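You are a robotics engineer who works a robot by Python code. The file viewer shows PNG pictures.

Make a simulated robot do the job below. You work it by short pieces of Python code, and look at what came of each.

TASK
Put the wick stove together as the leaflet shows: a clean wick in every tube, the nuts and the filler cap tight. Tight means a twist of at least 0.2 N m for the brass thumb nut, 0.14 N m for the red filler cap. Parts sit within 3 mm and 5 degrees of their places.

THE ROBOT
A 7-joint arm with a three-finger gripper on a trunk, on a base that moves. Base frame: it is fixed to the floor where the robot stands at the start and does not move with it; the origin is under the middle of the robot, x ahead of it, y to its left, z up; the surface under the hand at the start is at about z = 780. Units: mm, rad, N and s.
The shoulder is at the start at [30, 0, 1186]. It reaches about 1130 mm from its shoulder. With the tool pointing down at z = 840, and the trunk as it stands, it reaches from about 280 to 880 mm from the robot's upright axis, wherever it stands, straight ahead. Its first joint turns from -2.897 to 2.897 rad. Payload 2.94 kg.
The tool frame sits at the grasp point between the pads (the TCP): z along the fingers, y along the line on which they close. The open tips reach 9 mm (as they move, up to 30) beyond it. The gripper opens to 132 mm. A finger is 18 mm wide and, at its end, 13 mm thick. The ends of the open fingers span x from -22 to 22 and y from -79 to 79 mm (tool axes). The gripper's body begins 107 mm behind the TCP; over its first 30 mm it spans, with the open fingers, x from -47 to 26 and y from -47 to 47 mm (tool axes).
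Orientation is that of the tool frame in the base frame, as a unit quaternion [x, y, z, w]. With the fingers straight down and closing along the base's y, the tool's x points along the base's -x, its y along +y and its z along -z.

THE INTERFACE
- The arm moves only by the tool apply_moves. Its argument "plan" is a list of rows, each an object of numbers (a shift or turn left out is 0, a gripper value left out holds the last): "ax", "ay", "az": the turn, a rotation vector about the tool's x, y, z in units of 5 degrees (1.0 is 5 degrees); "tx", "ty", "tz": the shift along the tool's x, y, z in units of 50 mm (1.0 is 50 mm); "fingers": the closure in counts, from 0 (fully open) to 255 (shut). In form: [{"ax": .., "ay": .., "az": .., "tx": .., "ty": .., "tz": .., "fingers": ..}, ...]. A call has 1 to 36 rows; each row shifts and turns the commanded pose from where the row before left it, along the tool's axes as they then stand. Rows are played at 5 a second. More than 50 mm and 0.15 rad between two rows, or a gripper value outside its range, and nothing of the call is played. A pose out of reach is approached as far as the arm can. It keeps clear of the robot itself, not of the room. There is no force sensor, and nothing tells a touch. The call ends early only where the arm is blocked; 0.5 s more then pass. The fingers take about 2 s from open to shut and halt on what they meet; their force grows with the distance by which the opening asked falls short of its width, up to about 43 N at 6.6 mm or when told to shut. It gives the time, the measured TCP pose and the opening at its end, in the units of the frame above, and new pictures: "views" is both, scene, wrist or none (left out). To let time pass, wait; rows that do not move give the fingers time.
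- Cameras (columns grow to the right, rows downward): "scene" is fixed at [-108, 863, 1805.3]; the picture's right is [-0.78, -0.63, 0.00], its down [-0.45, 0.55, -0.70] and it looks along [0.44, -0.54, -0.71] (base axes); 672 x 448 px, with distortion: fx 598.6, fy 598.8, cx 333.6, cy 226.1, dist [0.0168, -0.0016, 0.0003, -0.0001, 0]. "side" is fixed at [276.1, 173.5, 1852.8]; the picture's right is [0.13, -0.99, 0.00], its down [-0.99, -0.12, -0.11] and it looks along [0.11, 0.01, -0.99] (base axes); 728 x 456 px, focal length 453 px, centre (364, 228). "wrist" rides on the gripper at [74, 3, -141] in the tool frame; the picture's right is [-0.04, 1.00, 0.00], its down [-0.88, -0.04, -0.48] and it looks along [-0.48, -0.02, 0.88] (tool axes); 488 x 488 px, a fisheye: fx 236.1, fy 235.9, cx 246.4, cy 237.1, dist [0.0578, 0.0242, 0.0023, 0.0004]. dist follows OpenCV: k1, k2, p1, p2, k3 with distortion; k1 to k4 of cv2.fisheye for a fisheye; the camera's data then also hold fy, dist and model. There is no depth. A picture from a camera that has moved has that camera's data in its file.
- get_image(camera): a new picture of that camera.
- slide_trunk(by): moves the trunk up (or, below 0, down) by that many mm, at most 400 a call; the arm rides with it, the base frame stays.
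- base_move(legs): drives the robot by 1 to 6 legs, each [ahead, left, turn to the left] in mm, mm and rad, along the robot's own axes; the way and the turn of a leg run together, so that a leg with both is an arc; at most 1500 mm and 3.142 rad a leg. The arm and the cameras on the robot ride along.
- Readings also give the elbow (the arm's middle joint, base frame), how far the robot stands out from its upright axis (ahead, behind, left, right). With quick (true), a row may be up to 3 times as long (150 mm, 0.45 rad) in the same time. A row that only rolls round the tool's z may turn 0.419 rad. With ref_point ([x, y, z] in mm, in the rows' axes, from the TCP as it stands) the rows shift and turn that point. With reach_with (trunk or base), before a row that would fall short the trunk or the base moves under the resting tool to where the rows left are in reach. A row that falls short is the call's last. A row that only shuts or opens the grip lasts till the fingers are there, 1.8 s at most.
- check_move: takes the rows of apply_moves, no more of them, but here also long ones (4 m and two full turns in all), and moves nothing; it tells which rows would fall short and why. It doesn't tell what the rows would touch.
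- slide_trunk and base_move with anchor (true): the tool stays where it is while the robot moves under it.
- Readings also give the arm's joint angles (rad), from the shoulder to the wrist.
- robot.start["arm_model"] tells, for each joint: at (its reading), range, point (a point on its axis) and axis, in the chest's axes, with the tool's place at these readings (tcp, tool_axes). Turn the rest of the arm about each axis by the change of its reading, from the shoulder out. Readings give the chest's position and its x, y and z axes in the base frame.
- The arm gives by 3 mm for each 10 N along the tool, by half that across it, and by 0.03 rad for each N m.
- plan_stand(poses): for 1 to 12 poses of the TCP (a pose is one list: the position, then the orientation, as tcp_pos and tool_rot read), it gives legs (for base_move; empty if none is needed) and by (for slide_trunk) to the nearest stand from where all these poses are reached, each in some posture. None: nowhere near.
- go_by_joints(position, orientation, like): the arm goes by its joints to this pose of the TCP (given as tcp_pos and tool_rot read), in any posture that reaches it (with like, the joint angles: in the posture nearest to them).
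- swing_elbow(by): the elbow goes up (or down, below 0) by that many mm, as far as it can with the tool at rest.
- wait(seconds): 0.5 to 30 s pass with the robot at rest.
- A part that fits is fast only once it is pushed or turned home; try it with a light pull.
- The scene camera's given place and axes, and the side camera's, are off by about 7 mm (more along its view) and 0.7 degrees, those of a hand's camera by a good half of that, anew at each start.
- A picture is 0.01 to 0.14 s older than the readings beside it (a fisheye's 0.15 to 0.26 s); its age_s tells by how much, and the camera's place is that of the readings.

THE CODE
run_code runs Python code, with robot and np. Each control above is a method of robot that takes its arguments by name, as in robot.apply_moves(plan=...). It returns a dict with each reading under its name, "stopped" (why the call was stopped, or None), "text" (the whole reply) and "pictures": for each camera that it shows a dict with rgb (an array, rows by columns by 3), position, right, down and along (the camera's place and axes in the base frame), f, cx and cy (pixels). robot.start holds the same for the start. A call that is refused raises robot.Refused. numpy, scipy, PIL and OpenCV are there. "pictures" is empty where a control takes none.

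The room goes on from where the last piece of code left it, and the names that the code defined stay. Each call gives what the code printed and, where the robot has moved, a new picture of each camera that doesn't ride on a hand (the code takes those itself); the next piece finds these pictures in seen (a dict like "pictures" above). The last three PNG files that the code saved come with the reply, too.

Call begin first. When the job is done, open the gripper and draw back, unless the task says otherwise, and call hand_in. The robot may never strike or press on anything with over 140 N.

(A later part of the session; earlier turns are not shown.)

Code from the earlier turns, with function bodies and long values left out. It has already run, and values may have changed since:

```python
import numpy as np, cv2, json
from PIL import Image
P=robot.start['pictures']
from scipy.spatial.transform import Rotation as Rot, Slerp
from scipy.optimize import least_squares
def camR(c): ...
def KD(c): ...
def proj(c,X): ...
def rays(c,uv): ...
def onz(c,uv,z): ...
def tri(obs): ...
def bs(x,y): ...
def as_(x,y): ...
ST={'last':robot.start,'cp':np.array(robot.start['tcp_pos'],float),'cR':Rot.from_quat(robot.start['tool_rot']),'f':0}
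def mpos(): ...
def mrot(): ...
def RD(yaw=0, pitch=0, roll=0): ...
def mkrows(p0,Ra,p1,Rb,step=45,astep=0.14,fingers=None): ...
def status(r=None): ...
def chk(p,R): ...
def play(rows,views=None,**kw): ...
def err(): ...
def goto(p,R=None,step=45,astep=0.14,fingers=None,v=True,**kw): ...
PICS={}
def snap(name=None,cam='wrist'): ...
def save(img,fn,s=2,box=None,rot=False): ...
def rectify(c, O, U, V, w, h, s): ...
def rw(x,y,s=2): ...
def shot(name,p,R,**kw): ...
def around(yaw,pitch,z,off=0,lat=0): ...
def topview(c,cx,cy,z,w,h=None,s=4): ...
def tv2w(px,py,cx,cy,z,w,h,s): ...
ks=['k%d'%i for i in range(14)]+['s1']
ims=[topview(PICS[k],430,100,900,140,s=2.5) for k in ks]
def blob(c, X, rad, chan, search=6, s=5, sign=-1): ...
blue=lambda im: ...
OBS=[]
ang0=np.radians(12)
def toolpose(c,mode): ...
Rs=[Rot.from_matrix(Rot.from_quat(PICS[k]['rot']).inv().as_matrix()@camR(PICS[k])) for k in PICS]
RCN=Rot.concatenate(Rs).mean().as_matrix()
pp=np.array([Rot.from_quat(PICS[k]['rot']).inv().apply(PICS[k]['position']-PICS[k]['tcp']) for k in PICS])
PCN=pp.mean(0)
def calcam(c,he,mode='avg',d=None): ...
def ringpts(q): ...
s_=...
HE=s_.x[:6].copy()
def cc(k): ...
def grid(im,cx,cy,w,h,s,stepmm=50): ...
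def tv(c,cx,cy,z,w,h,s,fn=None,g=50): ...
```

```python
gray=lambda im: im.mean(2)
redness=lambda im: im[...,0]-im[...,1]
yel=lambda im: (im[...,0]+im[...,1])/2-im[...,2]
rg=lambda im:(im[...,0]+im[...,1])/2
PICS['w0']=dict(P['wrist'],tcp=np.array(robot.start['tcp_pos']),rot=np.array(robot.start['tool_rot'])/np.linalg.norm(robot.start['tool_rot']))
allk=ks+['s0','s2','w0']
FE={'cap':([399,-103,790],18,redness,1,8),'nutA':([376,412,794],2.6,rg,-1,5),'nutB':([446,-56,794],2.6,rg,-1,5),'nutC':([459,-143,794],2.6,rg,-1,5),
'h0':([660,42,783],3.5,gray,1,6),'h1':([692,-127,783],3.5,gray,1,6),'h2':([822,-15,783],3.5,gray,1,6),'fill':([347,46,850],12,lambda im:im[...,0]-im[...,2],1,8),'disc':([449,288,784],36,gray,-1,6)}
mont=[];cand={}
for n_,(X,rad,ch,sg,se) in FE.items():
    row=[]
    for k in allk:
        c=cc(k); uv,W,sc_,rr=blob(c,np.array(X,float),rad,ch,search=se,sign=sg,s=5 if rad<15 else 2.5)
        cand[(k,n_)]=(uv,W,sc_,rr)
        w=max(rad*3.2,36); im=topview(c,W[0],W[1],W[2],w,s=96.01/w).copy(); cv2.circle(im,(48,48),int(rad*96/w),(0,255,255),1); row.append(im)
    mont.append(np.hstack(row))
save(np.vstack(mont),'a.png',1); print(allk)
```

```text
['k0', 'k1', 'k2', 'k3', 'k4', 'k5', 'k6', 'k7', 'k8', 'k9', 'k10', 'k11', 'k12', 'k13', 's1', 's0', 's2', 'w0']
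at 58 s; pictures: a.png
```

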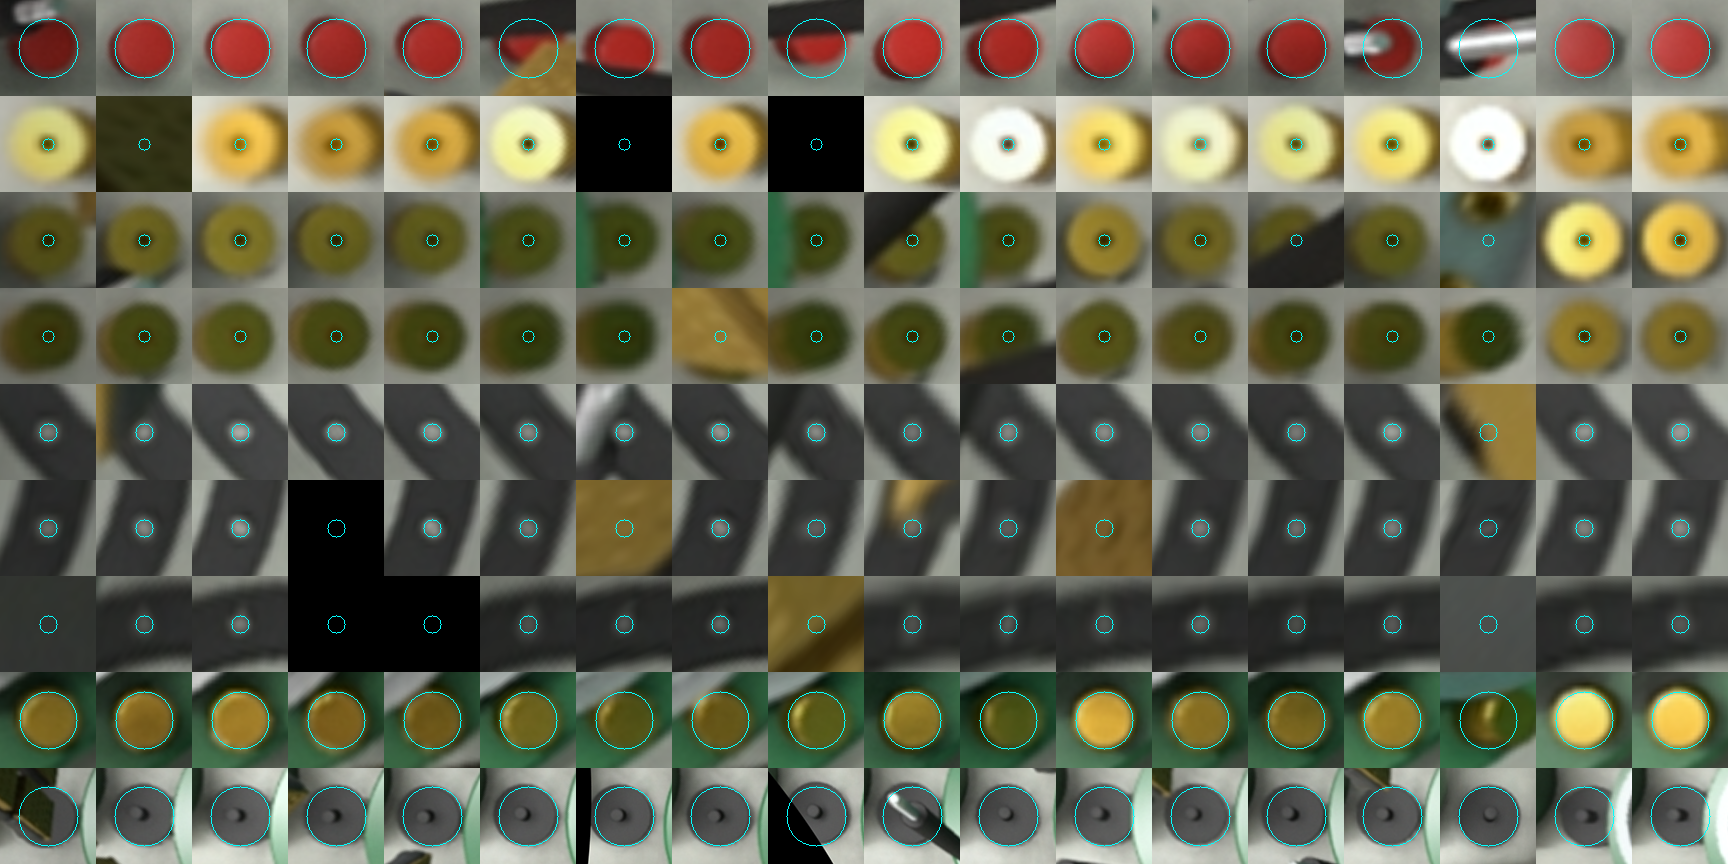

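```python
good={'cap':[1,2,3,4,7,9,11,12,13,16,17],'nutA':[0,2,3,4,5,7,9,10,11,12,13,14,15,16,17],'nutB':[0,1,2,3,4,11,12,14,16,17],'nutC':[16,17],
'h0':[0,1,2,3,4,5,7,8,9,10,11,12,13,14,16,17],'h1':[0,1,2,4,5,7,8,10,12,13,14,16,17],'h2':[1,2,5,6,7,9,10,11,12,13,14,16,17],'fill':[0,1,2,3,4,9,11,12,13,14,16,17]}
OB=list(OBS)
for n_,l in good.items():
    for i in l: OB.append((allk[i],n_,cand[(allk[i],n_)][0]))
# tubes in s0,s2,w0
for k,idx in [('w0',range(10)),('s2',[3,4,5,7,8]),('s0',[2,3,4,6,7,8,9,0])]:
    T=ringpts(s_.x[6:]); 
    for i in idx:
        uv,W,sc_,rr=blob(cc(k),T[i],5.5,blue,search=7); 
        if k=='w0' or (k=='s2' and i in(3,4,5,7,8)): OB.append((k,'t%d'%i,uv))
names=list(good)
def bundle(keys,OB,names,x0pts,he0,ring0):
    byk={k:[o for o in OB if o[0]==k] for k in keys}
    base={k:calcam(PICS[k],np.zeros(6)) for k in keys}
    def cam(k,he,d):
        c=base[k]; p=c['tp']+d[:3]; Rt=Rot.from_rotvec(d[3:]/1000).as_matrix()@c['tR']
        Rc=Rt@Rot.from_rotvec(he[3:6]/1000).as_matrix()@RCN
        o=dict(c); o['position']=p+Rt@(PCN+he[:3]); o['right'],o['down'],o['along']=Rc.T; return o
    nP=len(names)
    def f(x):
        he=x[:6]; T=ringpts(x[6:11]); Pn=x[11:11+3*nP].reshape(-1,3); D=x[11+3*nP:].reshape(-1,6)
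        pt={'t%d'%i:T[i] for i in range(10)}; pt.update(dict(zip(names,Pn))); res=[]
        for k,d in zip(keys,D):
            o=byk[k]; wt=np.array([1/0.1 if a[1][0]=='t' else 1/0.25 for a in o])
            res.append(((proj(cam(k,he,d),[pt[a[1]] for a in o])-np.array([a[2] for a in o]))*wt[:,None]).ravel())
        return np.r_[np.concatenate(res),he[:3]/4,he[3:]/7,(D[:,:3]/0.45).ravel(),(D[:,3:]/1.5).ravel()]
    s=least_squares(f,np.r_[he0,ring0,np.ravel(x0pts),np.zeros(6*len(keys))],loss='soft_l1',f_scale=1.5)
    cov=np.linalg.inv(s.jac.T@s.jac); return s,np.sqrt(np.diag(cov))
sb,sdv=bundle(allk,OB,names,[FE[n][0] for n in names],HE,s_.x[6:])
print('he',sb.x[:6],sdv[:6]); print('ring',sb.x[6:11],np.degrees(sb.x[10]),sdv[6:11]); print(np.sqrt(np.mean(sb.fun**2)))
for i,n_ in enumerate(names): print(n_,sb.x[11+3*i:14+3*i],sdv[11+3*i:14+3*i])
D=sb.x[11+3*len(names):].reshape(-1,6)
for k,d in zip(allk,D):
    c=calcam(PICS[k],sb.x[:6],d=d); print(k,d,c['tp']-PICS[k].get('cp',c['tp']))
```

```text
he [ 3.71 -2.36 -3.28 -0.06 -1.77 -3.77] [0.28 0.22 0.77 0.57 0.68 1.53]
ring [431.97 101.18 892.7   46.11   0.2 ] 11.317775633323661 [0.16 0.16 0.77 0.09 0.  ]
0.5953974278684705
cap [ 399.68 -107.03  792.84] [0.38 0.55 1.22]
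nutA [374.59 420.42 792.11] [0.53 0.8  1.22]
nutB [446.58 -60.21 794.29] [0.34 0.43 1.29]
nutC [ 458.99 -147.5   798.16] [ 1.44  2.14 11.54]
h0 [662.62  39.72 779.79] [0.7  0.43 1.28]
h1 [ 694.24 -130.52  781.46] [0.96 0.79 1.45]
h2 [826.98 -17.49 780.39] [1.36 0.7  1.49]
fill [347.67  41.81 856.07] [0.27 0.26 0.99]
k0 [-0.61 -0.11 -0.18  0.04  1.07 -0.25] [-0.99  0.84  0.6 ]
k1 [-0.17 -0.22 -0.27 -0.37  1.07 -0.  ] [-0.71  0.83 -0.66]
k2 [-0.16  0.33 -0.42 -1.05 -0.64  1.04] [ 0.09  1.2  -0.81]
k3 [ 0.03 -0.14  0.06 -0.36 -0.06  0.17] [ 0.6   1.13 -0.19]
k4 [ 0.13  0.18  0.16 -0.22  0.13  0.3 ] [ 0.05  0.75 -0.69]
k5 [ 0.3   0.68  0.27  0.75  0.45 -1.24] [-0.25  1.04 -0.72]
k6 [ 0.54 -0.19  0.38 -0.63  0.12  0.01] [-0.42  1.07 -0.31]
k7 [-0.06  0.15 -0.31 -0.42  0.6  -1.18] [-0.22  0.68 -0.25]
k8 [-0.21 -0.14  0.65 -0.41 -0.09  1.26] [-1.55  1.12 -0.89]
k9 [-0.6  -0.73  0.2  -1.13  1.26  0.07] [-1.16 -0.35 -0.25]
k10 [-0.01 -0.27  0.38 -0.1   0.31  0.25] [-0.4   0.78 -0.95]
k11 [-0.13 -0.2  -0.29 -1.28 -0.54  0.33] [-0.33  0.49 -1.4 ]
k12 [ 0.25  0.37 -0.    0.27 -0.47 -0.39] [-1.25  0.68 -0.82]
k13 [ 0.08 -0.08  0.39 -0.44 -0.59  0.24] [-0.83 -0.18 -2.05]
s1 [ 0.21 -0.25 -0.3   0.72 -0.27 -0.18] [-0.55 -1.01  0.55]
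s0 [-0.06  0.24  0.05  0.54  0.14 -0.  ] [-0.84 -0.14 -1.35]
s2 [-0.13  0.17 -0.2   0.54 -0.55 -0.78] [-0.53  0.45 -0.39]
w0 [ 0.55  0.23 -0.45 -0.12 -2.06 -0.48] [0. 0. 0.]
at 58 s; pictures: none, as the robot has not moved
```

```python
HE=sb.x[:6].copy(); RING=sb.x[6:11].copy(); TUBES=ringpts(RING)
PT={n_:sb.x[11+3*i:14+3*i].copy() for i,n_ in enumerate(names)}
def grip(f,n=1,v=True):
    r=play([dict(fingers=int(f))]+[dict()]*n)
    if v: print('grip',f,'w',r['gripper_width'],'t',r['time_s'])
    return r['gripper_width']
goto([430,330,1080],RD(0,0))
ims=[];GW={}
for f in [60,120,160,190,210,230,245,255]:
    GW[f]=grip(f,2); c=snap('g%d'%f); ims.append(c['rgb'][100:400,96:396])
save(np.vstack([np.hstack(ims[:4]),np.hstack(ims[4:])]),'a.png',1.5)
save(PICS['g255'],'b.png',4,box=(140,130,360,380))
```

```text
t 60.0 tcp [429.3, 329.3, 1078.9] err [-0.7 -0.7 -1.1] [ 0.11 -0.11 -0.11] w 132.0
grip 60 w 100.8 t 61.5
grip 120 w 69.9 t 62.9
grip 160 w 48.6 t 64.3
grip 190 w 33.9 t 65.7
grip 210 w 23.1 t 67.1
grip 230 w 12.8 t 68.3
grip 245 w 5.8 t 69.5
grip 255 w 0.1 t 70.7
at 71 s; pictures: scene, side, a.png, b.png
```

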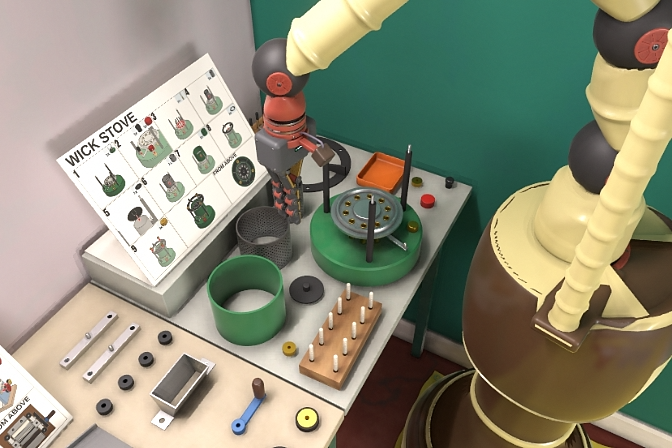

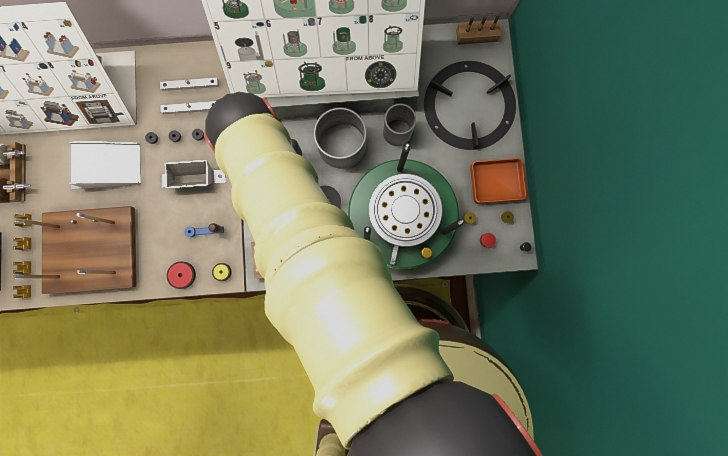

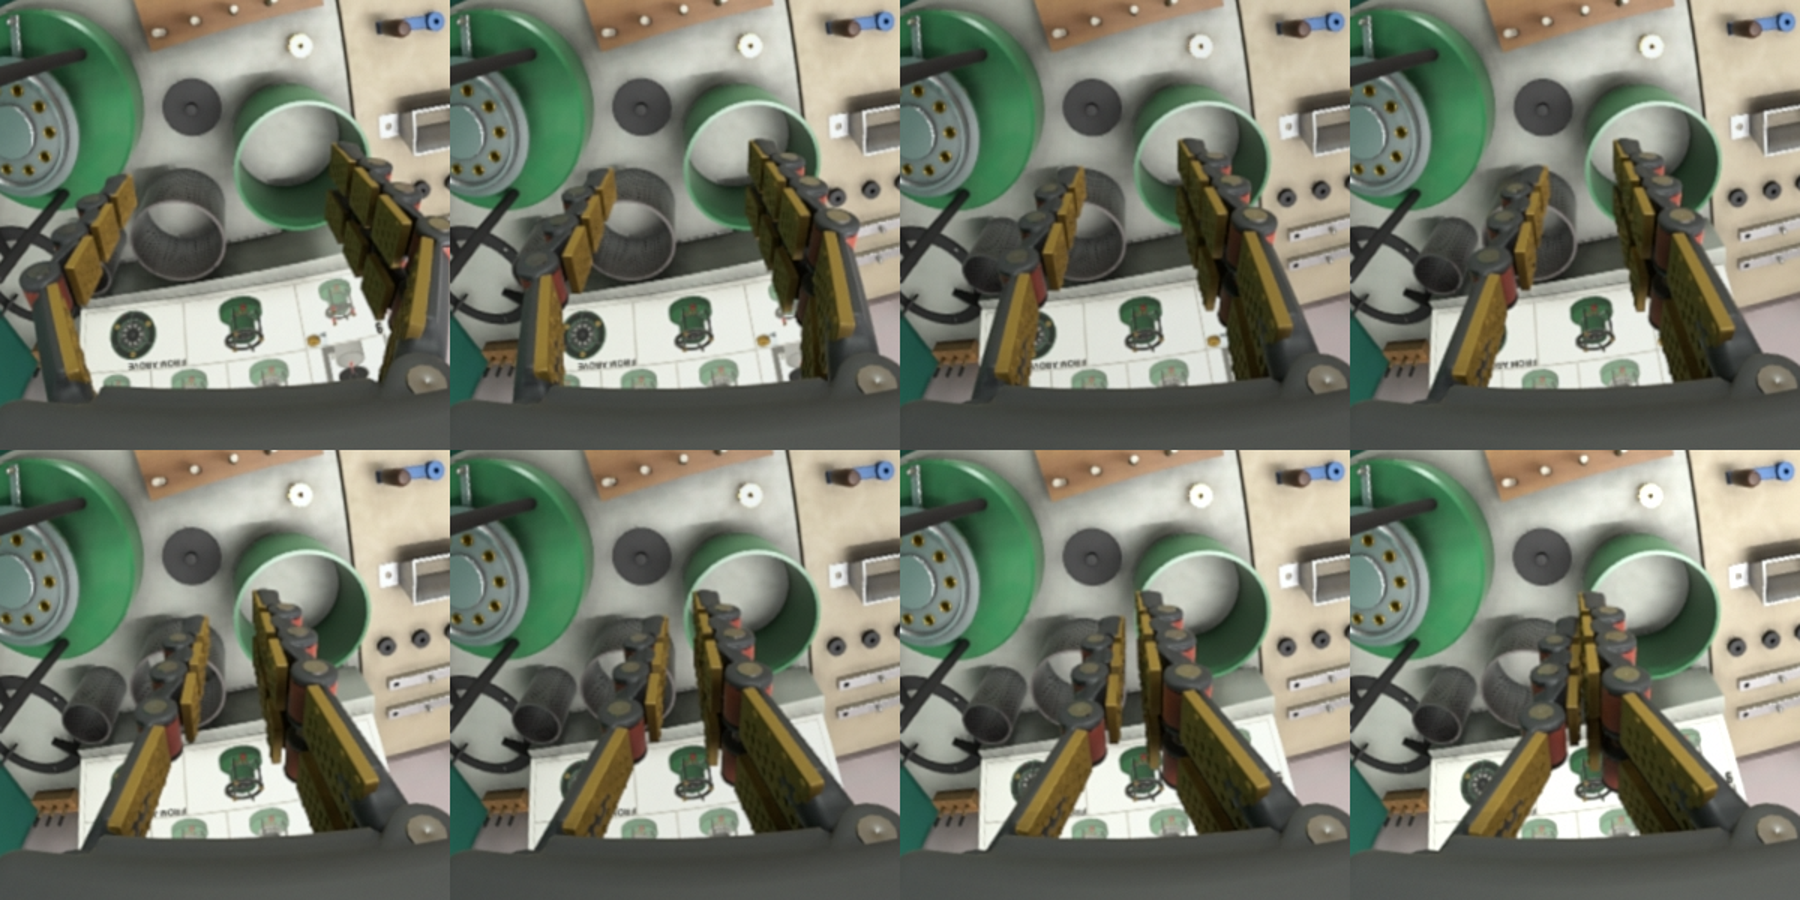

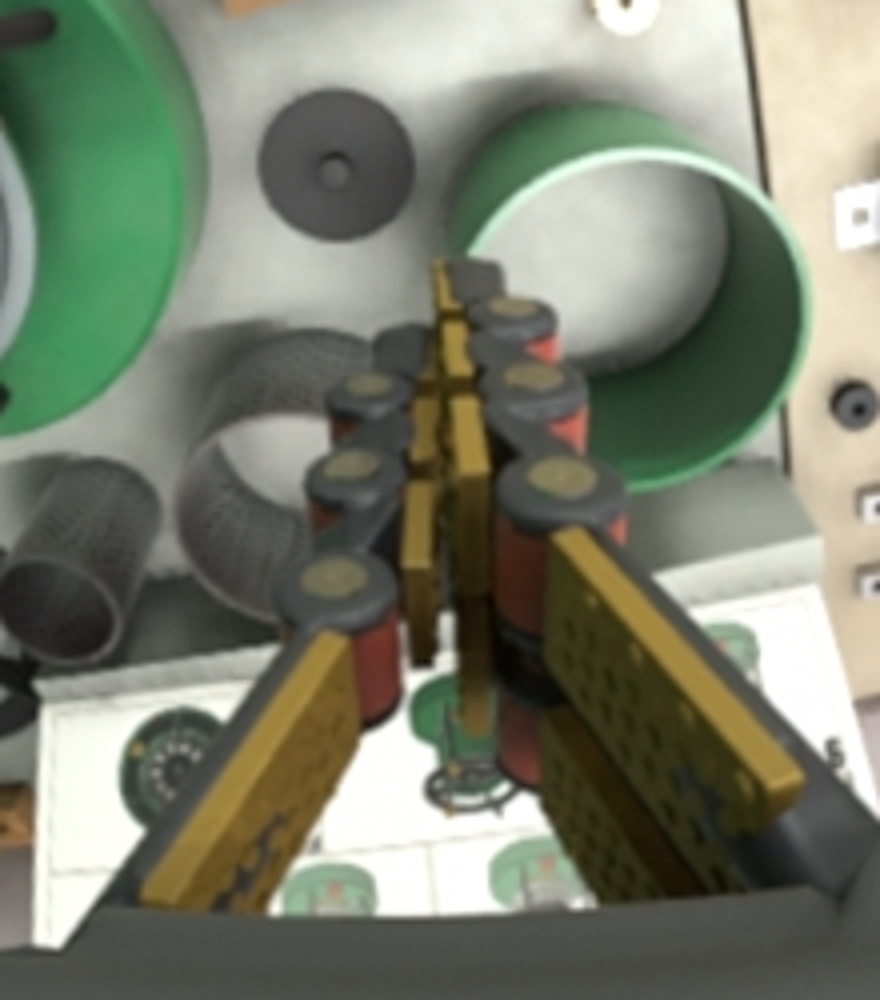

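```python
def toolcam(c):
    Rc=Rot.from_rotvec(HE[3:6]/1000).as_matrix()@RCN
    o=dict(c); o['position']=PCN+HE[:3]; o['right'],o['down'],o['along']=Rc.T; return o
def planeview(c,O,U,V,w,h,s,g=10):
    im=rectify(c,O,U,V,w,h,s).copy(); u0=np.dot(O,U); v0=np.dot(O,V)
    for u in np.arange(np.ceil((u0-w/2)/g)*g,u0+w/2,g):
        px=int((u-u0+w/2)*s); cv2.putText(im,'%d'%(u*np.sign(np.sum(U))),(px-8,12),0,0.4,(255,0,255),1)
        for v in np.arange(np.ceil((v0-h/2)/g)*g,v0+h/2,g):
            cv2.drawMarker(im,(px,int((v-v0+h/2)*s)),(255,0,255),0,5,1)
    for v in np.arange(np.ceil((v0-h/2)/g)*g,v0+h/2,g):
        cv2.putText(im,'%d'%(v*np.sign(np.sum(V))),(0,int((v-v0+h/2)*s)+4),0,0.4,(255,0,255),1)
    return im
c=toolcam(PICS['k4'])
a=planeview(c,[0,66,-25],[1,0,0],[0,0,1],70,110,7); b=planeview(c,[0,-66,-25],[1,0,0],[0,0,1],70,110,7)
a2=planeview(toolcam(PICS['g60']),[0,50.4,-15],[1,0,0],[0,0,1],70,110,7)
save(np.hstack([a,b,a2]),'a.png',1)
ims=[planeview(toolcam(PICS['g%d'%f]),[22,GW[f]/2+5,0],[0,1,0],[0,0,1],40,90,5) for f in GW]
ims2=[planeview(toolcam(PICS['g%d'%f]),[9,-GW[f]/2-5,0],[0,1,0],[0,0,1],40,90,5) for f in GW]
save(np.vstack([np.hstack(ims),np.hstack(ims2)]),'b.png',1)
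```

```text
at 71 s; pictures: a.png, b.png
```

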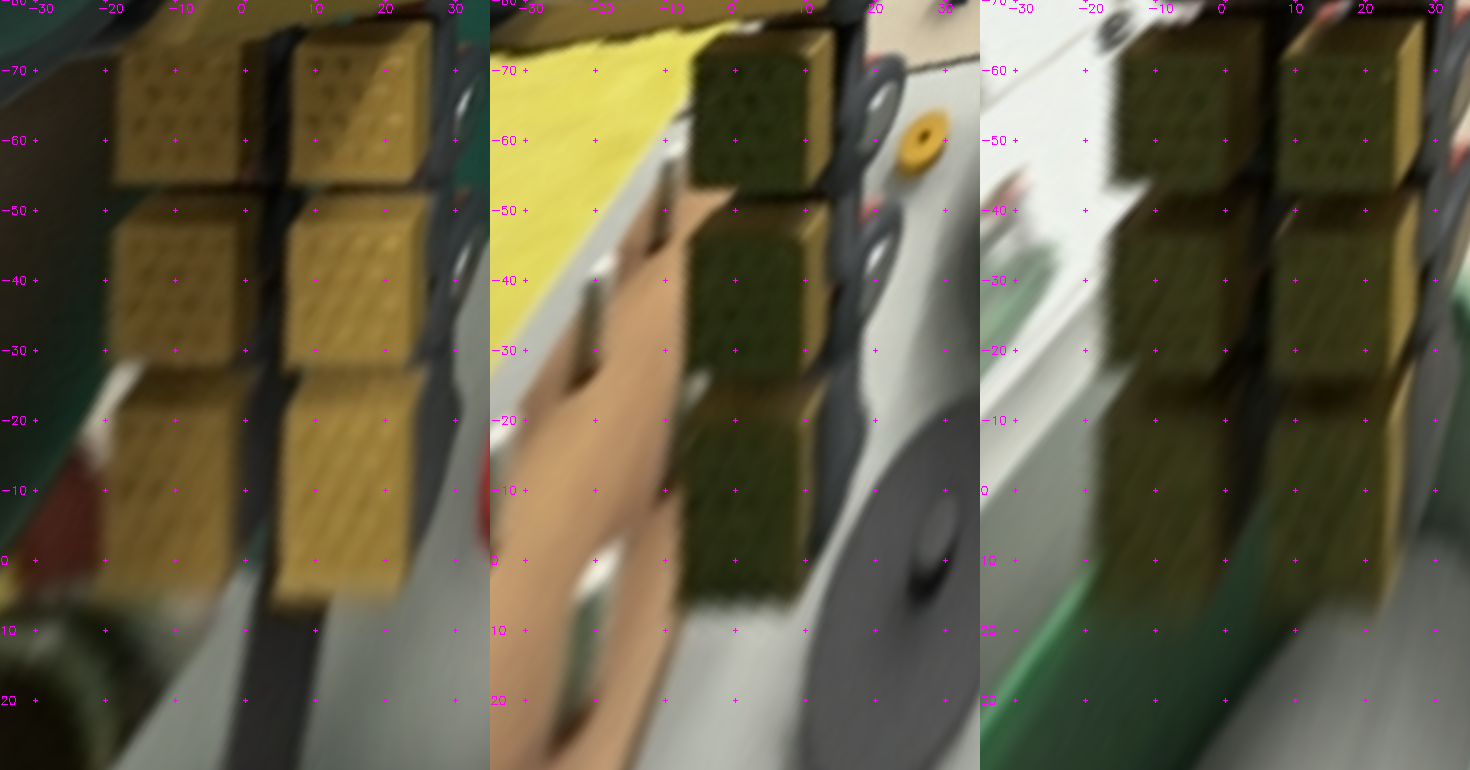

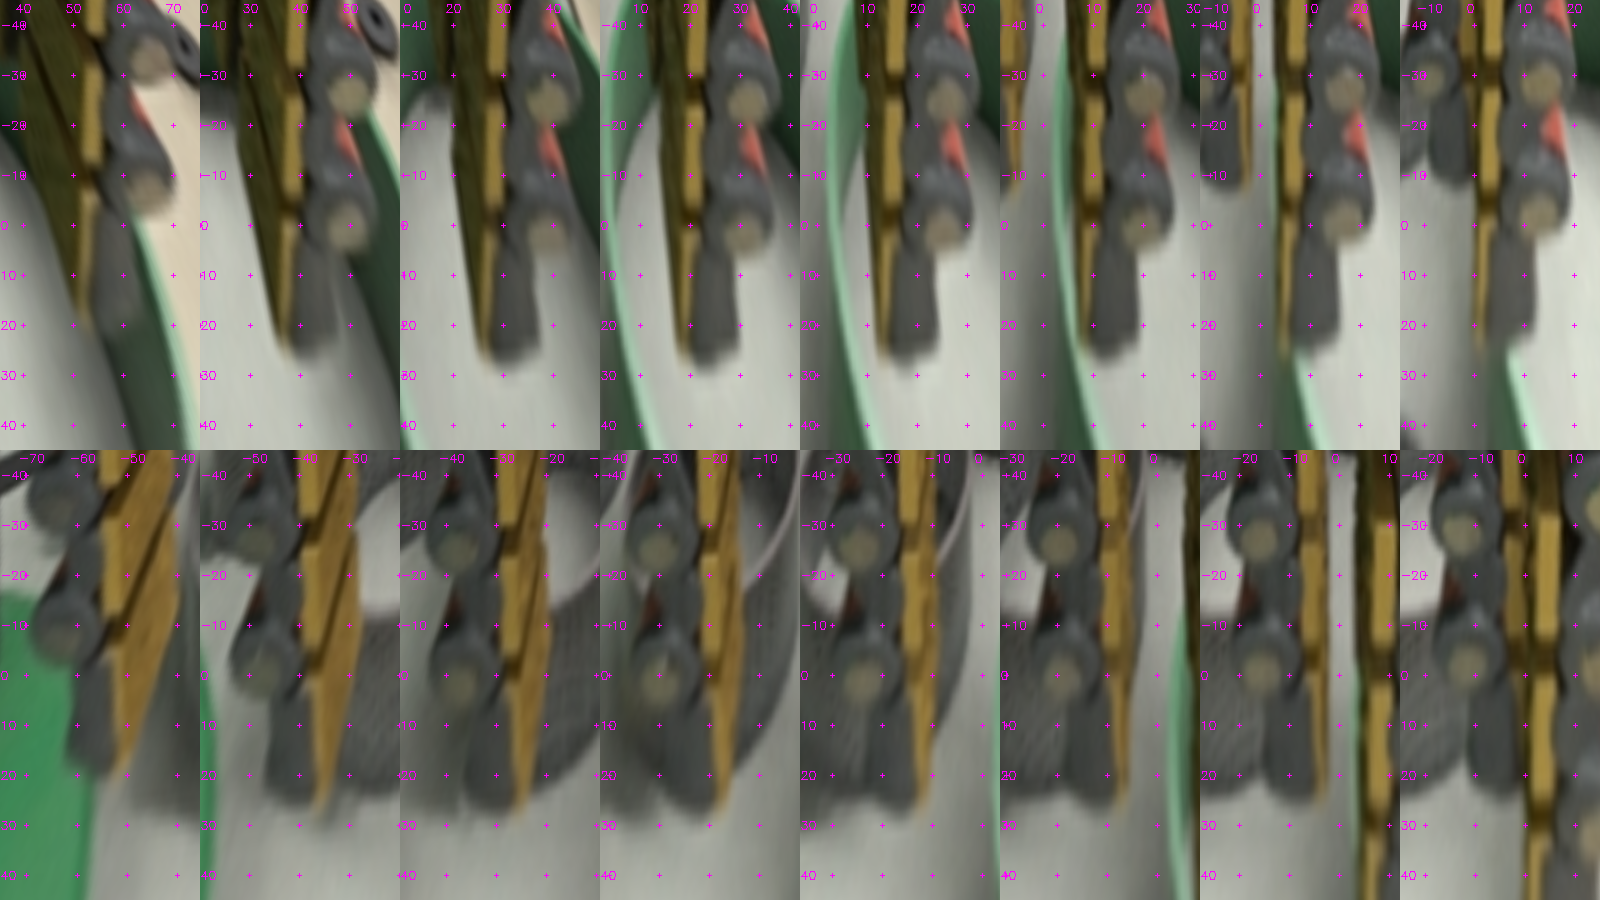

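```python
grip(0,1)
c=shot('wk0',[345,350,905],RD(0,0)); save(c,'a.png',2,rot=True)
c=shot('wk1',[335,370,905],RD(-90,10)); save(c,'b.png',2,rot=True)
goto([335,370,930],RD(0,0))
c=shot('wk2',[335,390,905],RD(75,0)); save(c,'w.png',2,rot=True)
```

```text
grip 0 w 132.0 t 73.3
t 74.8 tcp [345.5, 350.1, 903.3] err [ 0.5  0.1 -1.7] [-0.34 -0.   -0.11] w 132.0
wk0 [-0.838, 0.283, 0.536, 1.88, -0.002, 0.442, 0.841] [ 0.6  0.  -1.4]
t 78.1 tcp [333.9, 369.7, 905.4] err [-1.1 -0.3  0.4] [ 0.26 -0.33 -0.05] w 132.0
wk1 [-0.941, 0.346, 0.559, 1.735, -0.173, 0.644, 2.66] [-1.4 -0.3 -0.8]
t 81.5 tcp [333.9, 369.4, 928.9] err [-1.1 -0.6 -1.1] [-0.11 -0.11  0.11] w 132.0
t 84.0 tcp [334.1, 389.7, 904.2] err [-0.9 -0.3 -0.8] [ 0.12 -0.34  0.14] w 132.0
wk2 [-0.909, 0.309, 0.557, 1.803, -0.009, 0.466, -0.391] [-0.7 -0.3 -0.7]
at 84 s; pictures: scene, side, a.png, b.png, w.png
```

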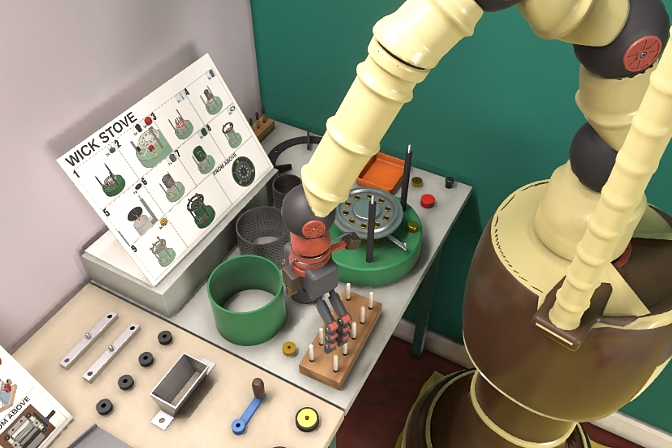

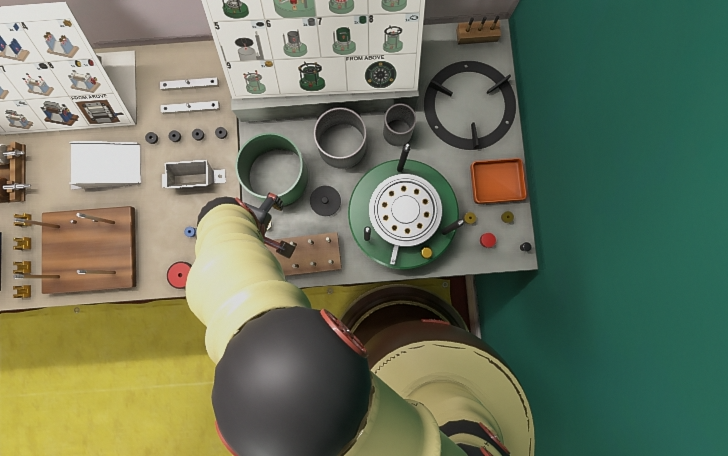

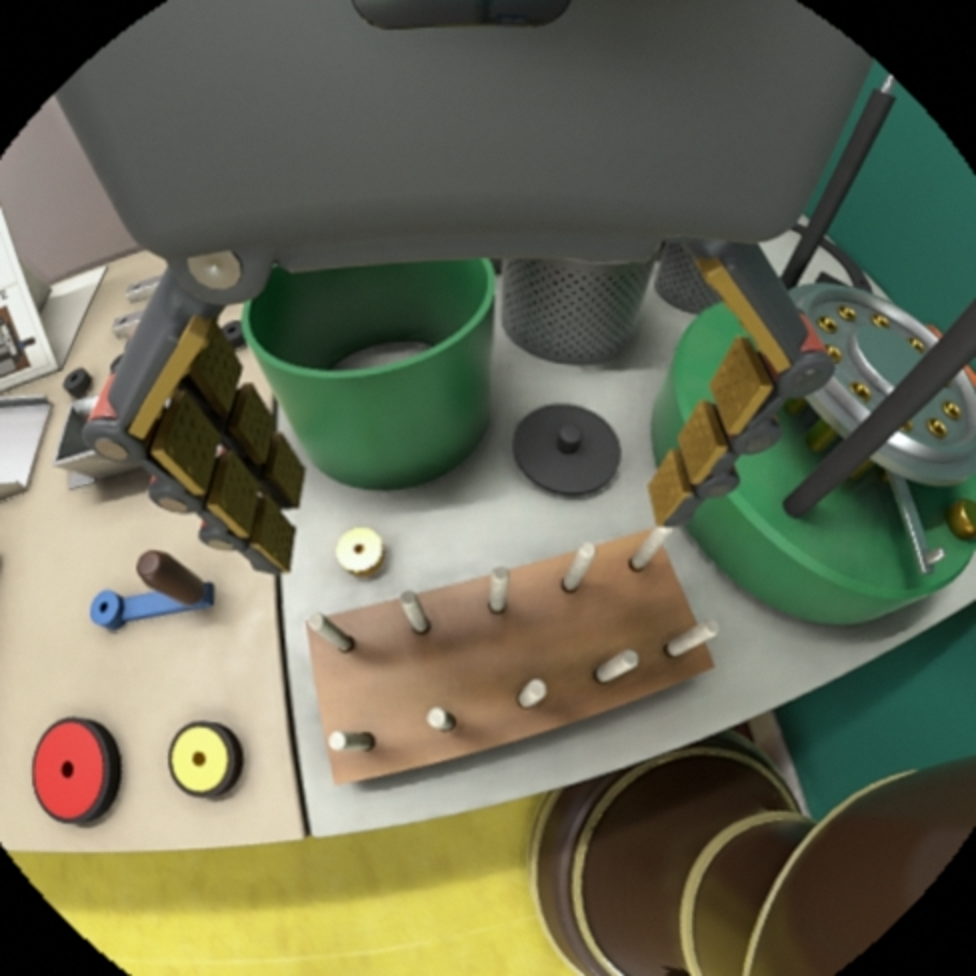

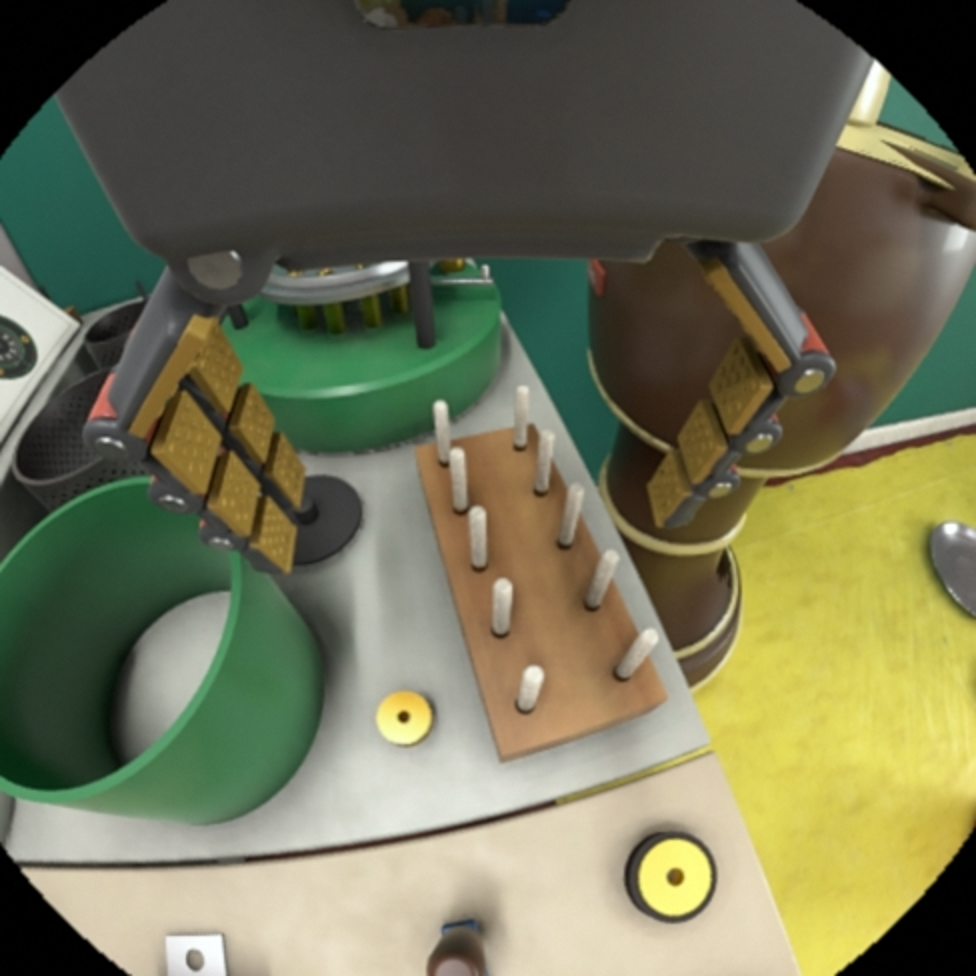

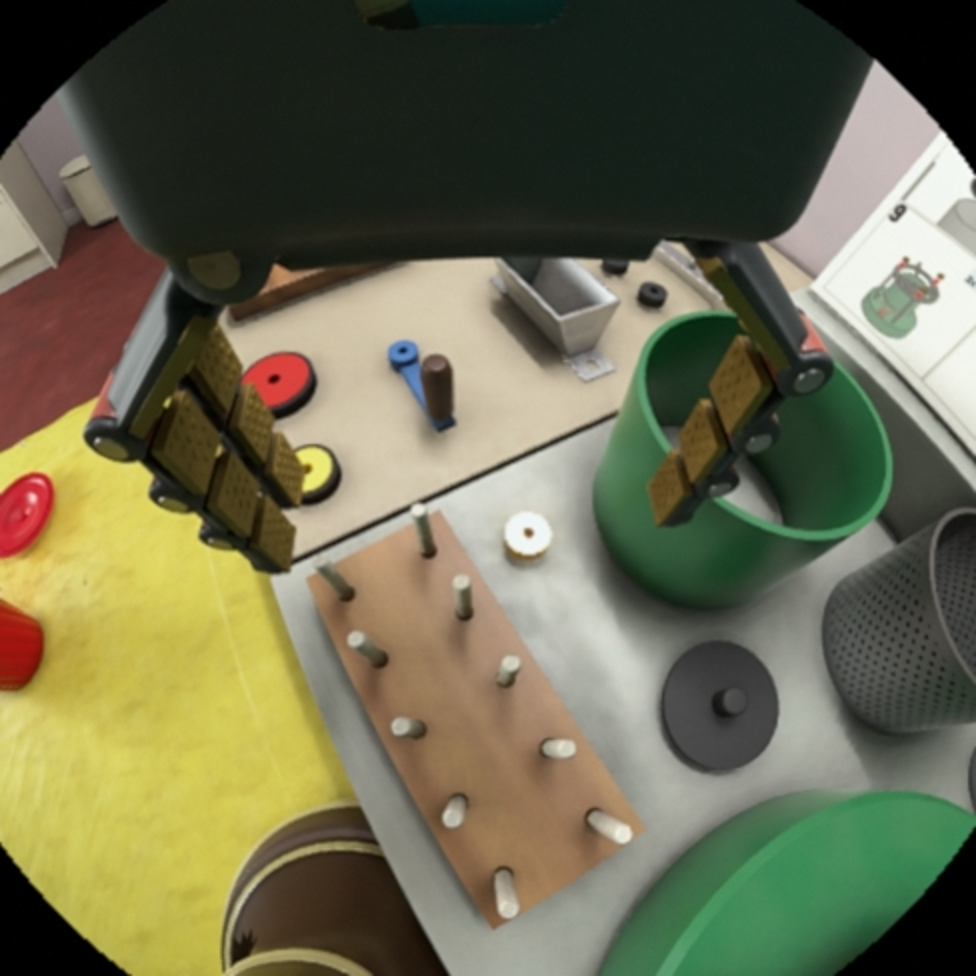

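```python
c0,c1,c2=cc('wk0'),cc('wk1'),cc('wk2')
tops=[((662,532),(441,408),(621,832)),((587,552),(457,455),(566,748)),((501,576),(477,514),(511,664)),((409,599),(502,587),(462,583)),((316,622),(534,675),(419,512)),
((708,631),(522,393),(507,908)),((629,659),(547,437),(452,818)),((537,689),(577,491),(399,727)),((437,717),(610,557),(356,640)),((338,741),(649,637),(324,568))]
WT=[]
for a,b,d in tops:
    X,e=tri([(c0,rw(*a)),(c1,rw(*b)),(c2,rw(*d))]); print(X,np.round(e,1)); WT.append(X)
WT=np.array(WT)
for a,b,d in [((306,616),(503,759),(440,511)),((336,784),(666,700),(307,576)),((714,666),(536,423),(493,928))]:
    print('corner',*tri([(c0,rw(*a)),(c1,rw(*b)),(c2,rw(*d))]))
print('nutA',*tri([(c0,rw(359,548)),(c1,rw(404,716)),(c2,rw(529,532))]))
print('discknob',*tri([(c0,rw(570,434)),(c2,rw(734,701)),(cc('s0'),rw(534,515))]))
def sideview(c,X,w,h,s,g=10):
    d=np.array(X,float)-c['position']; d[2]=0; d/=np.linalg.norm(d); U=np.array([d[1],-d[0],0]); 
    im=rectify(c,X,U,[0,0,-1],w,h,s).copy()
    for z in np.arange(np.ceil((X[2]-h/2)/g)*g,X[2]+h/2,g):
        py=int((X[2]-z+h/2)*s); cv2.putText(im,'%d'%z,(0,py+4),0,0.4,(255,0,255),1)
        for u in np.arange(-np.floor(w/2/g)*g,w/2,g): cv2.drawMarker(im,(int((u+w/2)*s),py),(255,0,255),0,5,1)
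    return im
save(np.hstack([sideview(c1,[*WT[i,:2],835],30,80,8) for i in (0,1,2,3,5,6,7)]),'a.png',1)
save(np.hstack([topview(c0,*WT[8],30,s=16),topview(c2,*WT[2],30,s=16),topview(c2,*WT[7],30,s=16)]),'b.png',1)
```

```text
[351.65 263.5  856.95] [0.6 0.5 1.1]
[342.85 301.54 857.55] [0.6 0.8 0.5]
[333.57 339.97 857.45] [0.8 0.6 0.5]
[324.55 378.85 857.88] [0.9 0.7 0.6]
[314.94 417.74 858.11] [1.3 0.9 1.1]
[303.36 250.71 855.77] [0.7 0.  0.8]
[294.3  289.59 856.87] [1.1 0.6 0.6]
[284.79 328.58 857.93] [1.6 0.8 1. ]
[275.95 367.31 858.3 ] [1.3 0.5 1. ]
[266.53 405.35 855.67] [2.7 1.3 2.4]
corner [328.03 441.16 810.04] [2.5791077272793848, 2.562217378402095, 1.451996827478589]
corner [246.01 421.66 810.05] [0.3441984679092379, 0.22654708696764042, 0.20363778708841568]
corner [291.41 229.41 812.67] [1.2351265154999493, 1.6096578826236223, 1.166524386979445]
nutA [374.09 417.81 797.53] [0.7550225368590547, 1.2849038253214033, 0.6911619591761834]
discknob [445.39 286.25 805.26] [0.5109503650020717, 0.47067404474239233, 0.10993408515384774]
at 84 s; pictures: a.png, b.png
```

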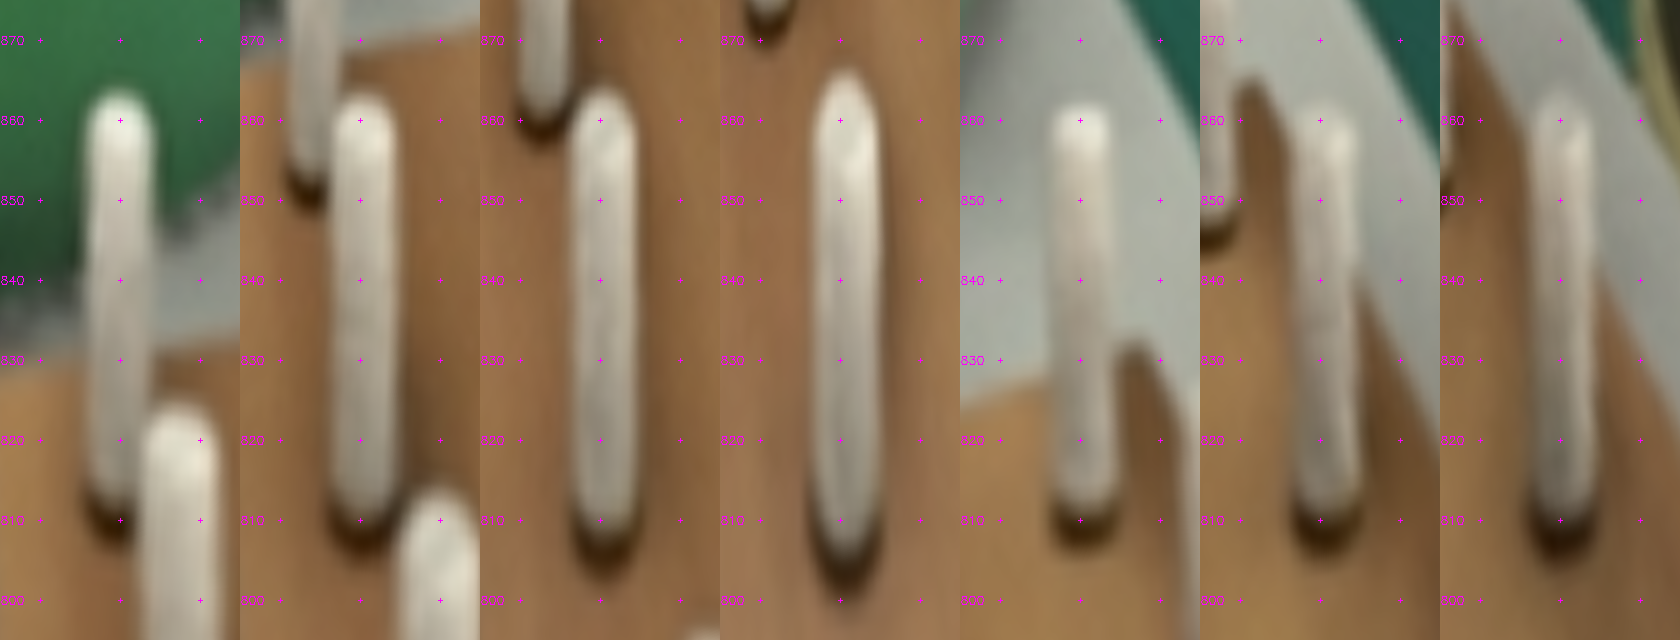

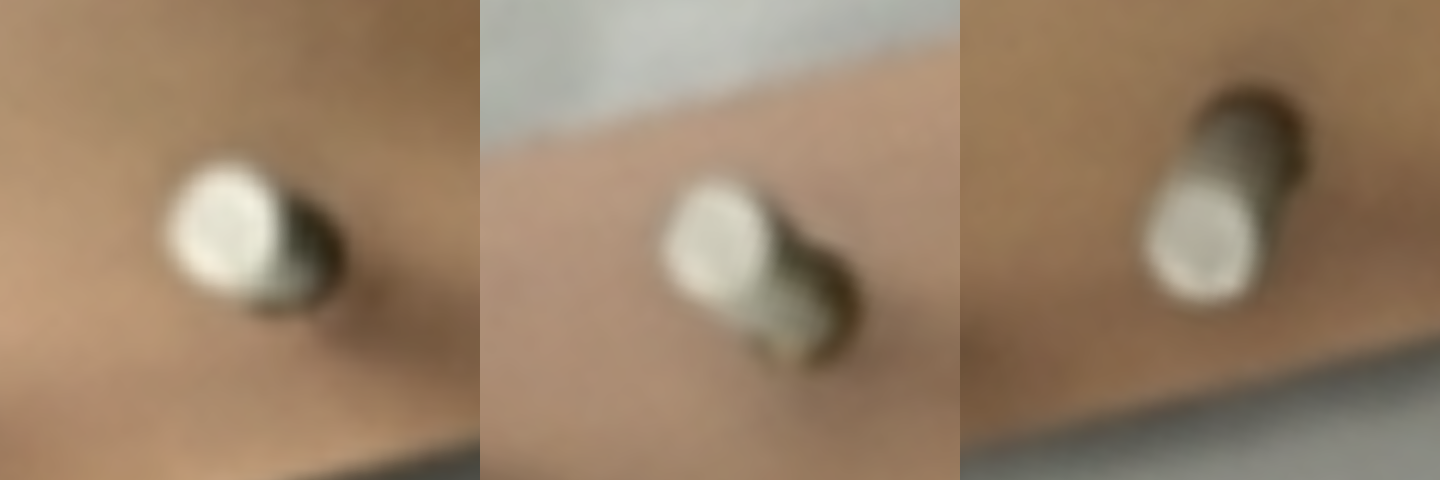

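```python
def vline(obs):
    A=[];b=[]
    for c,uv in obs:
        d=rays(c,uv)[0][:2]; n=np.array([-d[1],d[0]])/np.linalg.norm(d); A.append(n); b.append(n@c['position'][:2])
    x=np.linalg.lstsq(np.array(A),np.array(b),rcond=None)[0]; return x,np.array(A)@x-b
print(vline([(cc('leaf0'),rw(877,300)),(cc('leaf0'),rw(850,600)),(cc('w0'),(464/2,680/2)),(cc('leaf3'),rw(918,300)),(cc('k9'),((801-585)/1.2,400/1.2))]))
for k,a,b in [('w0',(311/2,182/2),(470/2,640/2)),('s2',rw(641,696),rw(502,262))]:
    print(onz(cc(k),[a,b],780))
goto([335,370,1075],RD(0,0))
goto([420,0,1100],RD(-78.7,0))
goto([400,-110,1050],RD(-78.7,5))
print(ST['last']['text'])
c=snap('kn0'); save(c,'a.png',2,rot=True)
```

```text
(array([ 959.27, -115.64]), array([ -4.47,  17.65,   1.78, -11.41,  -3.5 ]))
[[ 346.64 -230.82  780.  ]
 [ 960.49 -111.94  780.  ]]
[[ 347.25 -232.14  780.  ]
 [ 880.34 -128.07  780.  ]]
t 87.0 tcp [334.6, 369.5, 1074.5] err [-0.4 -0.5 -0.5] [-0.11 -0.34  0.11] w 132.0
t 89.6 tcp [417.9, -1.1, 1101.4] err [-2.1 -1.1  1.4] [ 0.25 -0.06 -0.18] w 132.0
t 90.6 tcp [399.2, -111.2, 1050.7] err [-0.8 -1.2  0.7] [ 0.54 -0.18 -0.  ] w 132.0
time_s: 90.6
tcp_pos: [399.2, -111.2, 1050.7]
tool_rot: [0.634, 0.773, -0.023, 0.032]
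gripper_width: 132.0
joint angles: [0.243, -0.161, 0.494, 2.112, -0.115, 0.661, 1.22]
elbow: [104.1, -17.5, 1604.7]
joints allow a turn about the tool's z of: [1.745, -4.189]
trunk travel left (down, up): [-250.0, 290.0]
robot x, y, heading: [-1.6, 3.8, 0.003]
stands out: [488.0, 270.0, 271.0, 270.0]
chest position: [2.0, -0.1, 1188.7]
chest axes: [[1.0, 0.0001, -0.0014], [-0.0001, 1.0, -0.0001], [0.0014, 0.0001, 1.0]]
at 91 s; pictures: scene, side, a.png
```

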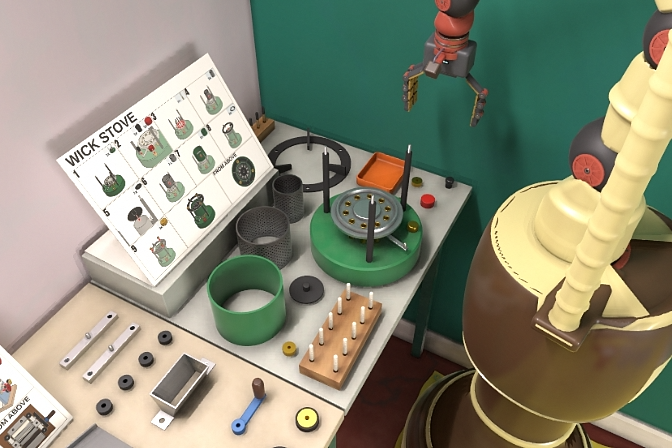

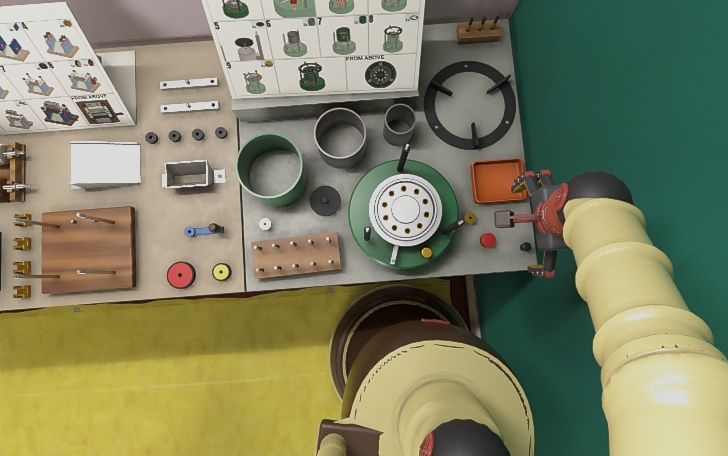

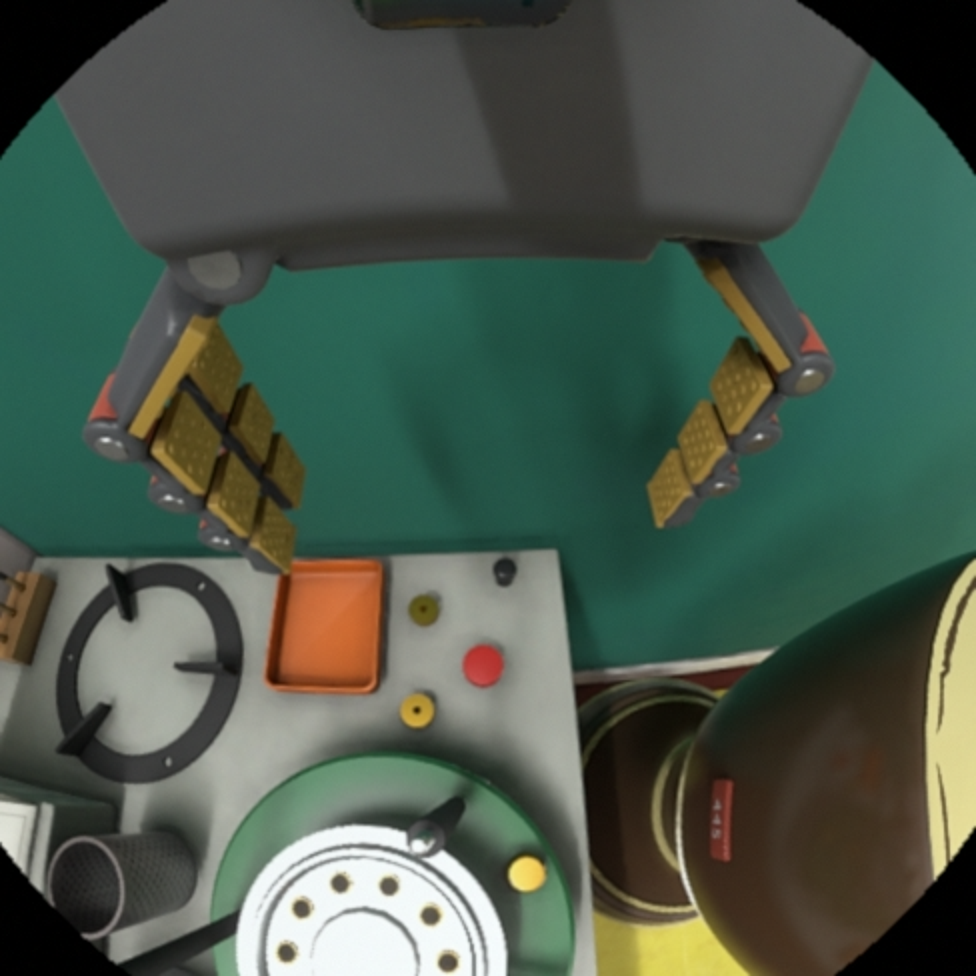

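```python
TA=np.radians(11.1); EU=np.array([np.cos(TA),np.sin(TA),0]); EV=np.array([-np.sin(TA),np.cos(TA),0]); E0=np.array([347,-231.5,780])
c=cc('kn0')
print('floor line',(onz(c,[rw(582,685),rw(750,666)],0)-E0)@EV, 'edge',(onz(c,[rw(556,551),rw(400,555)],780)-E0)@EV)
# calibrate fixed cameras on known points
S=seen['side'];SC=seen['scene']
save(S,'a.png',6,box=(440,150,620,300)); save(SC,'b.png',6,box=(380,0,520,140))
for nm,l in {'R':[('k9',((742-585)/1.2,213/1.2)),('s1',rw(690,635)),('kn0',rw(422,843)),('k2',((928-585)/1.2,124/1.2))],
 'L':[('k9',((1016-585)/1.2,151/1.2)),('s1',rw(300,731)),('k2',((972-585)/1.2,360/1.2)),('k6',(175/1.2,116/1.2))],
 'F':[('k9',((909-585)/1.2,319/1.2)),('s1',rw(428,380)),('s0',rw(894,201)),('k6',(452/1.2,203/1.2))]}.items():
    print(nm,*tri([(cc(k),uv) for k,uv in l]))
```

```text
floor line [-14.3  -11.86] edge [-5.94 -7.7 ]
R [ 399.73    4.17 1024.64] [5.110198818923825, 0.6039764735859198, 5.792881101162097, 2.6854789916697657]
L [ 364.66  176.76 1032.54] [0.294258791644463, 1.287374738661077, 1.1550636502931133, 0.9958786283758433]
F [ 530.58  120.71 1028.85] [1.7810294960255684, 0.4646563888842404, 0.28010592120160493, 1.952454291795455]
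at 91 s; pictures: a.png, b.png
```

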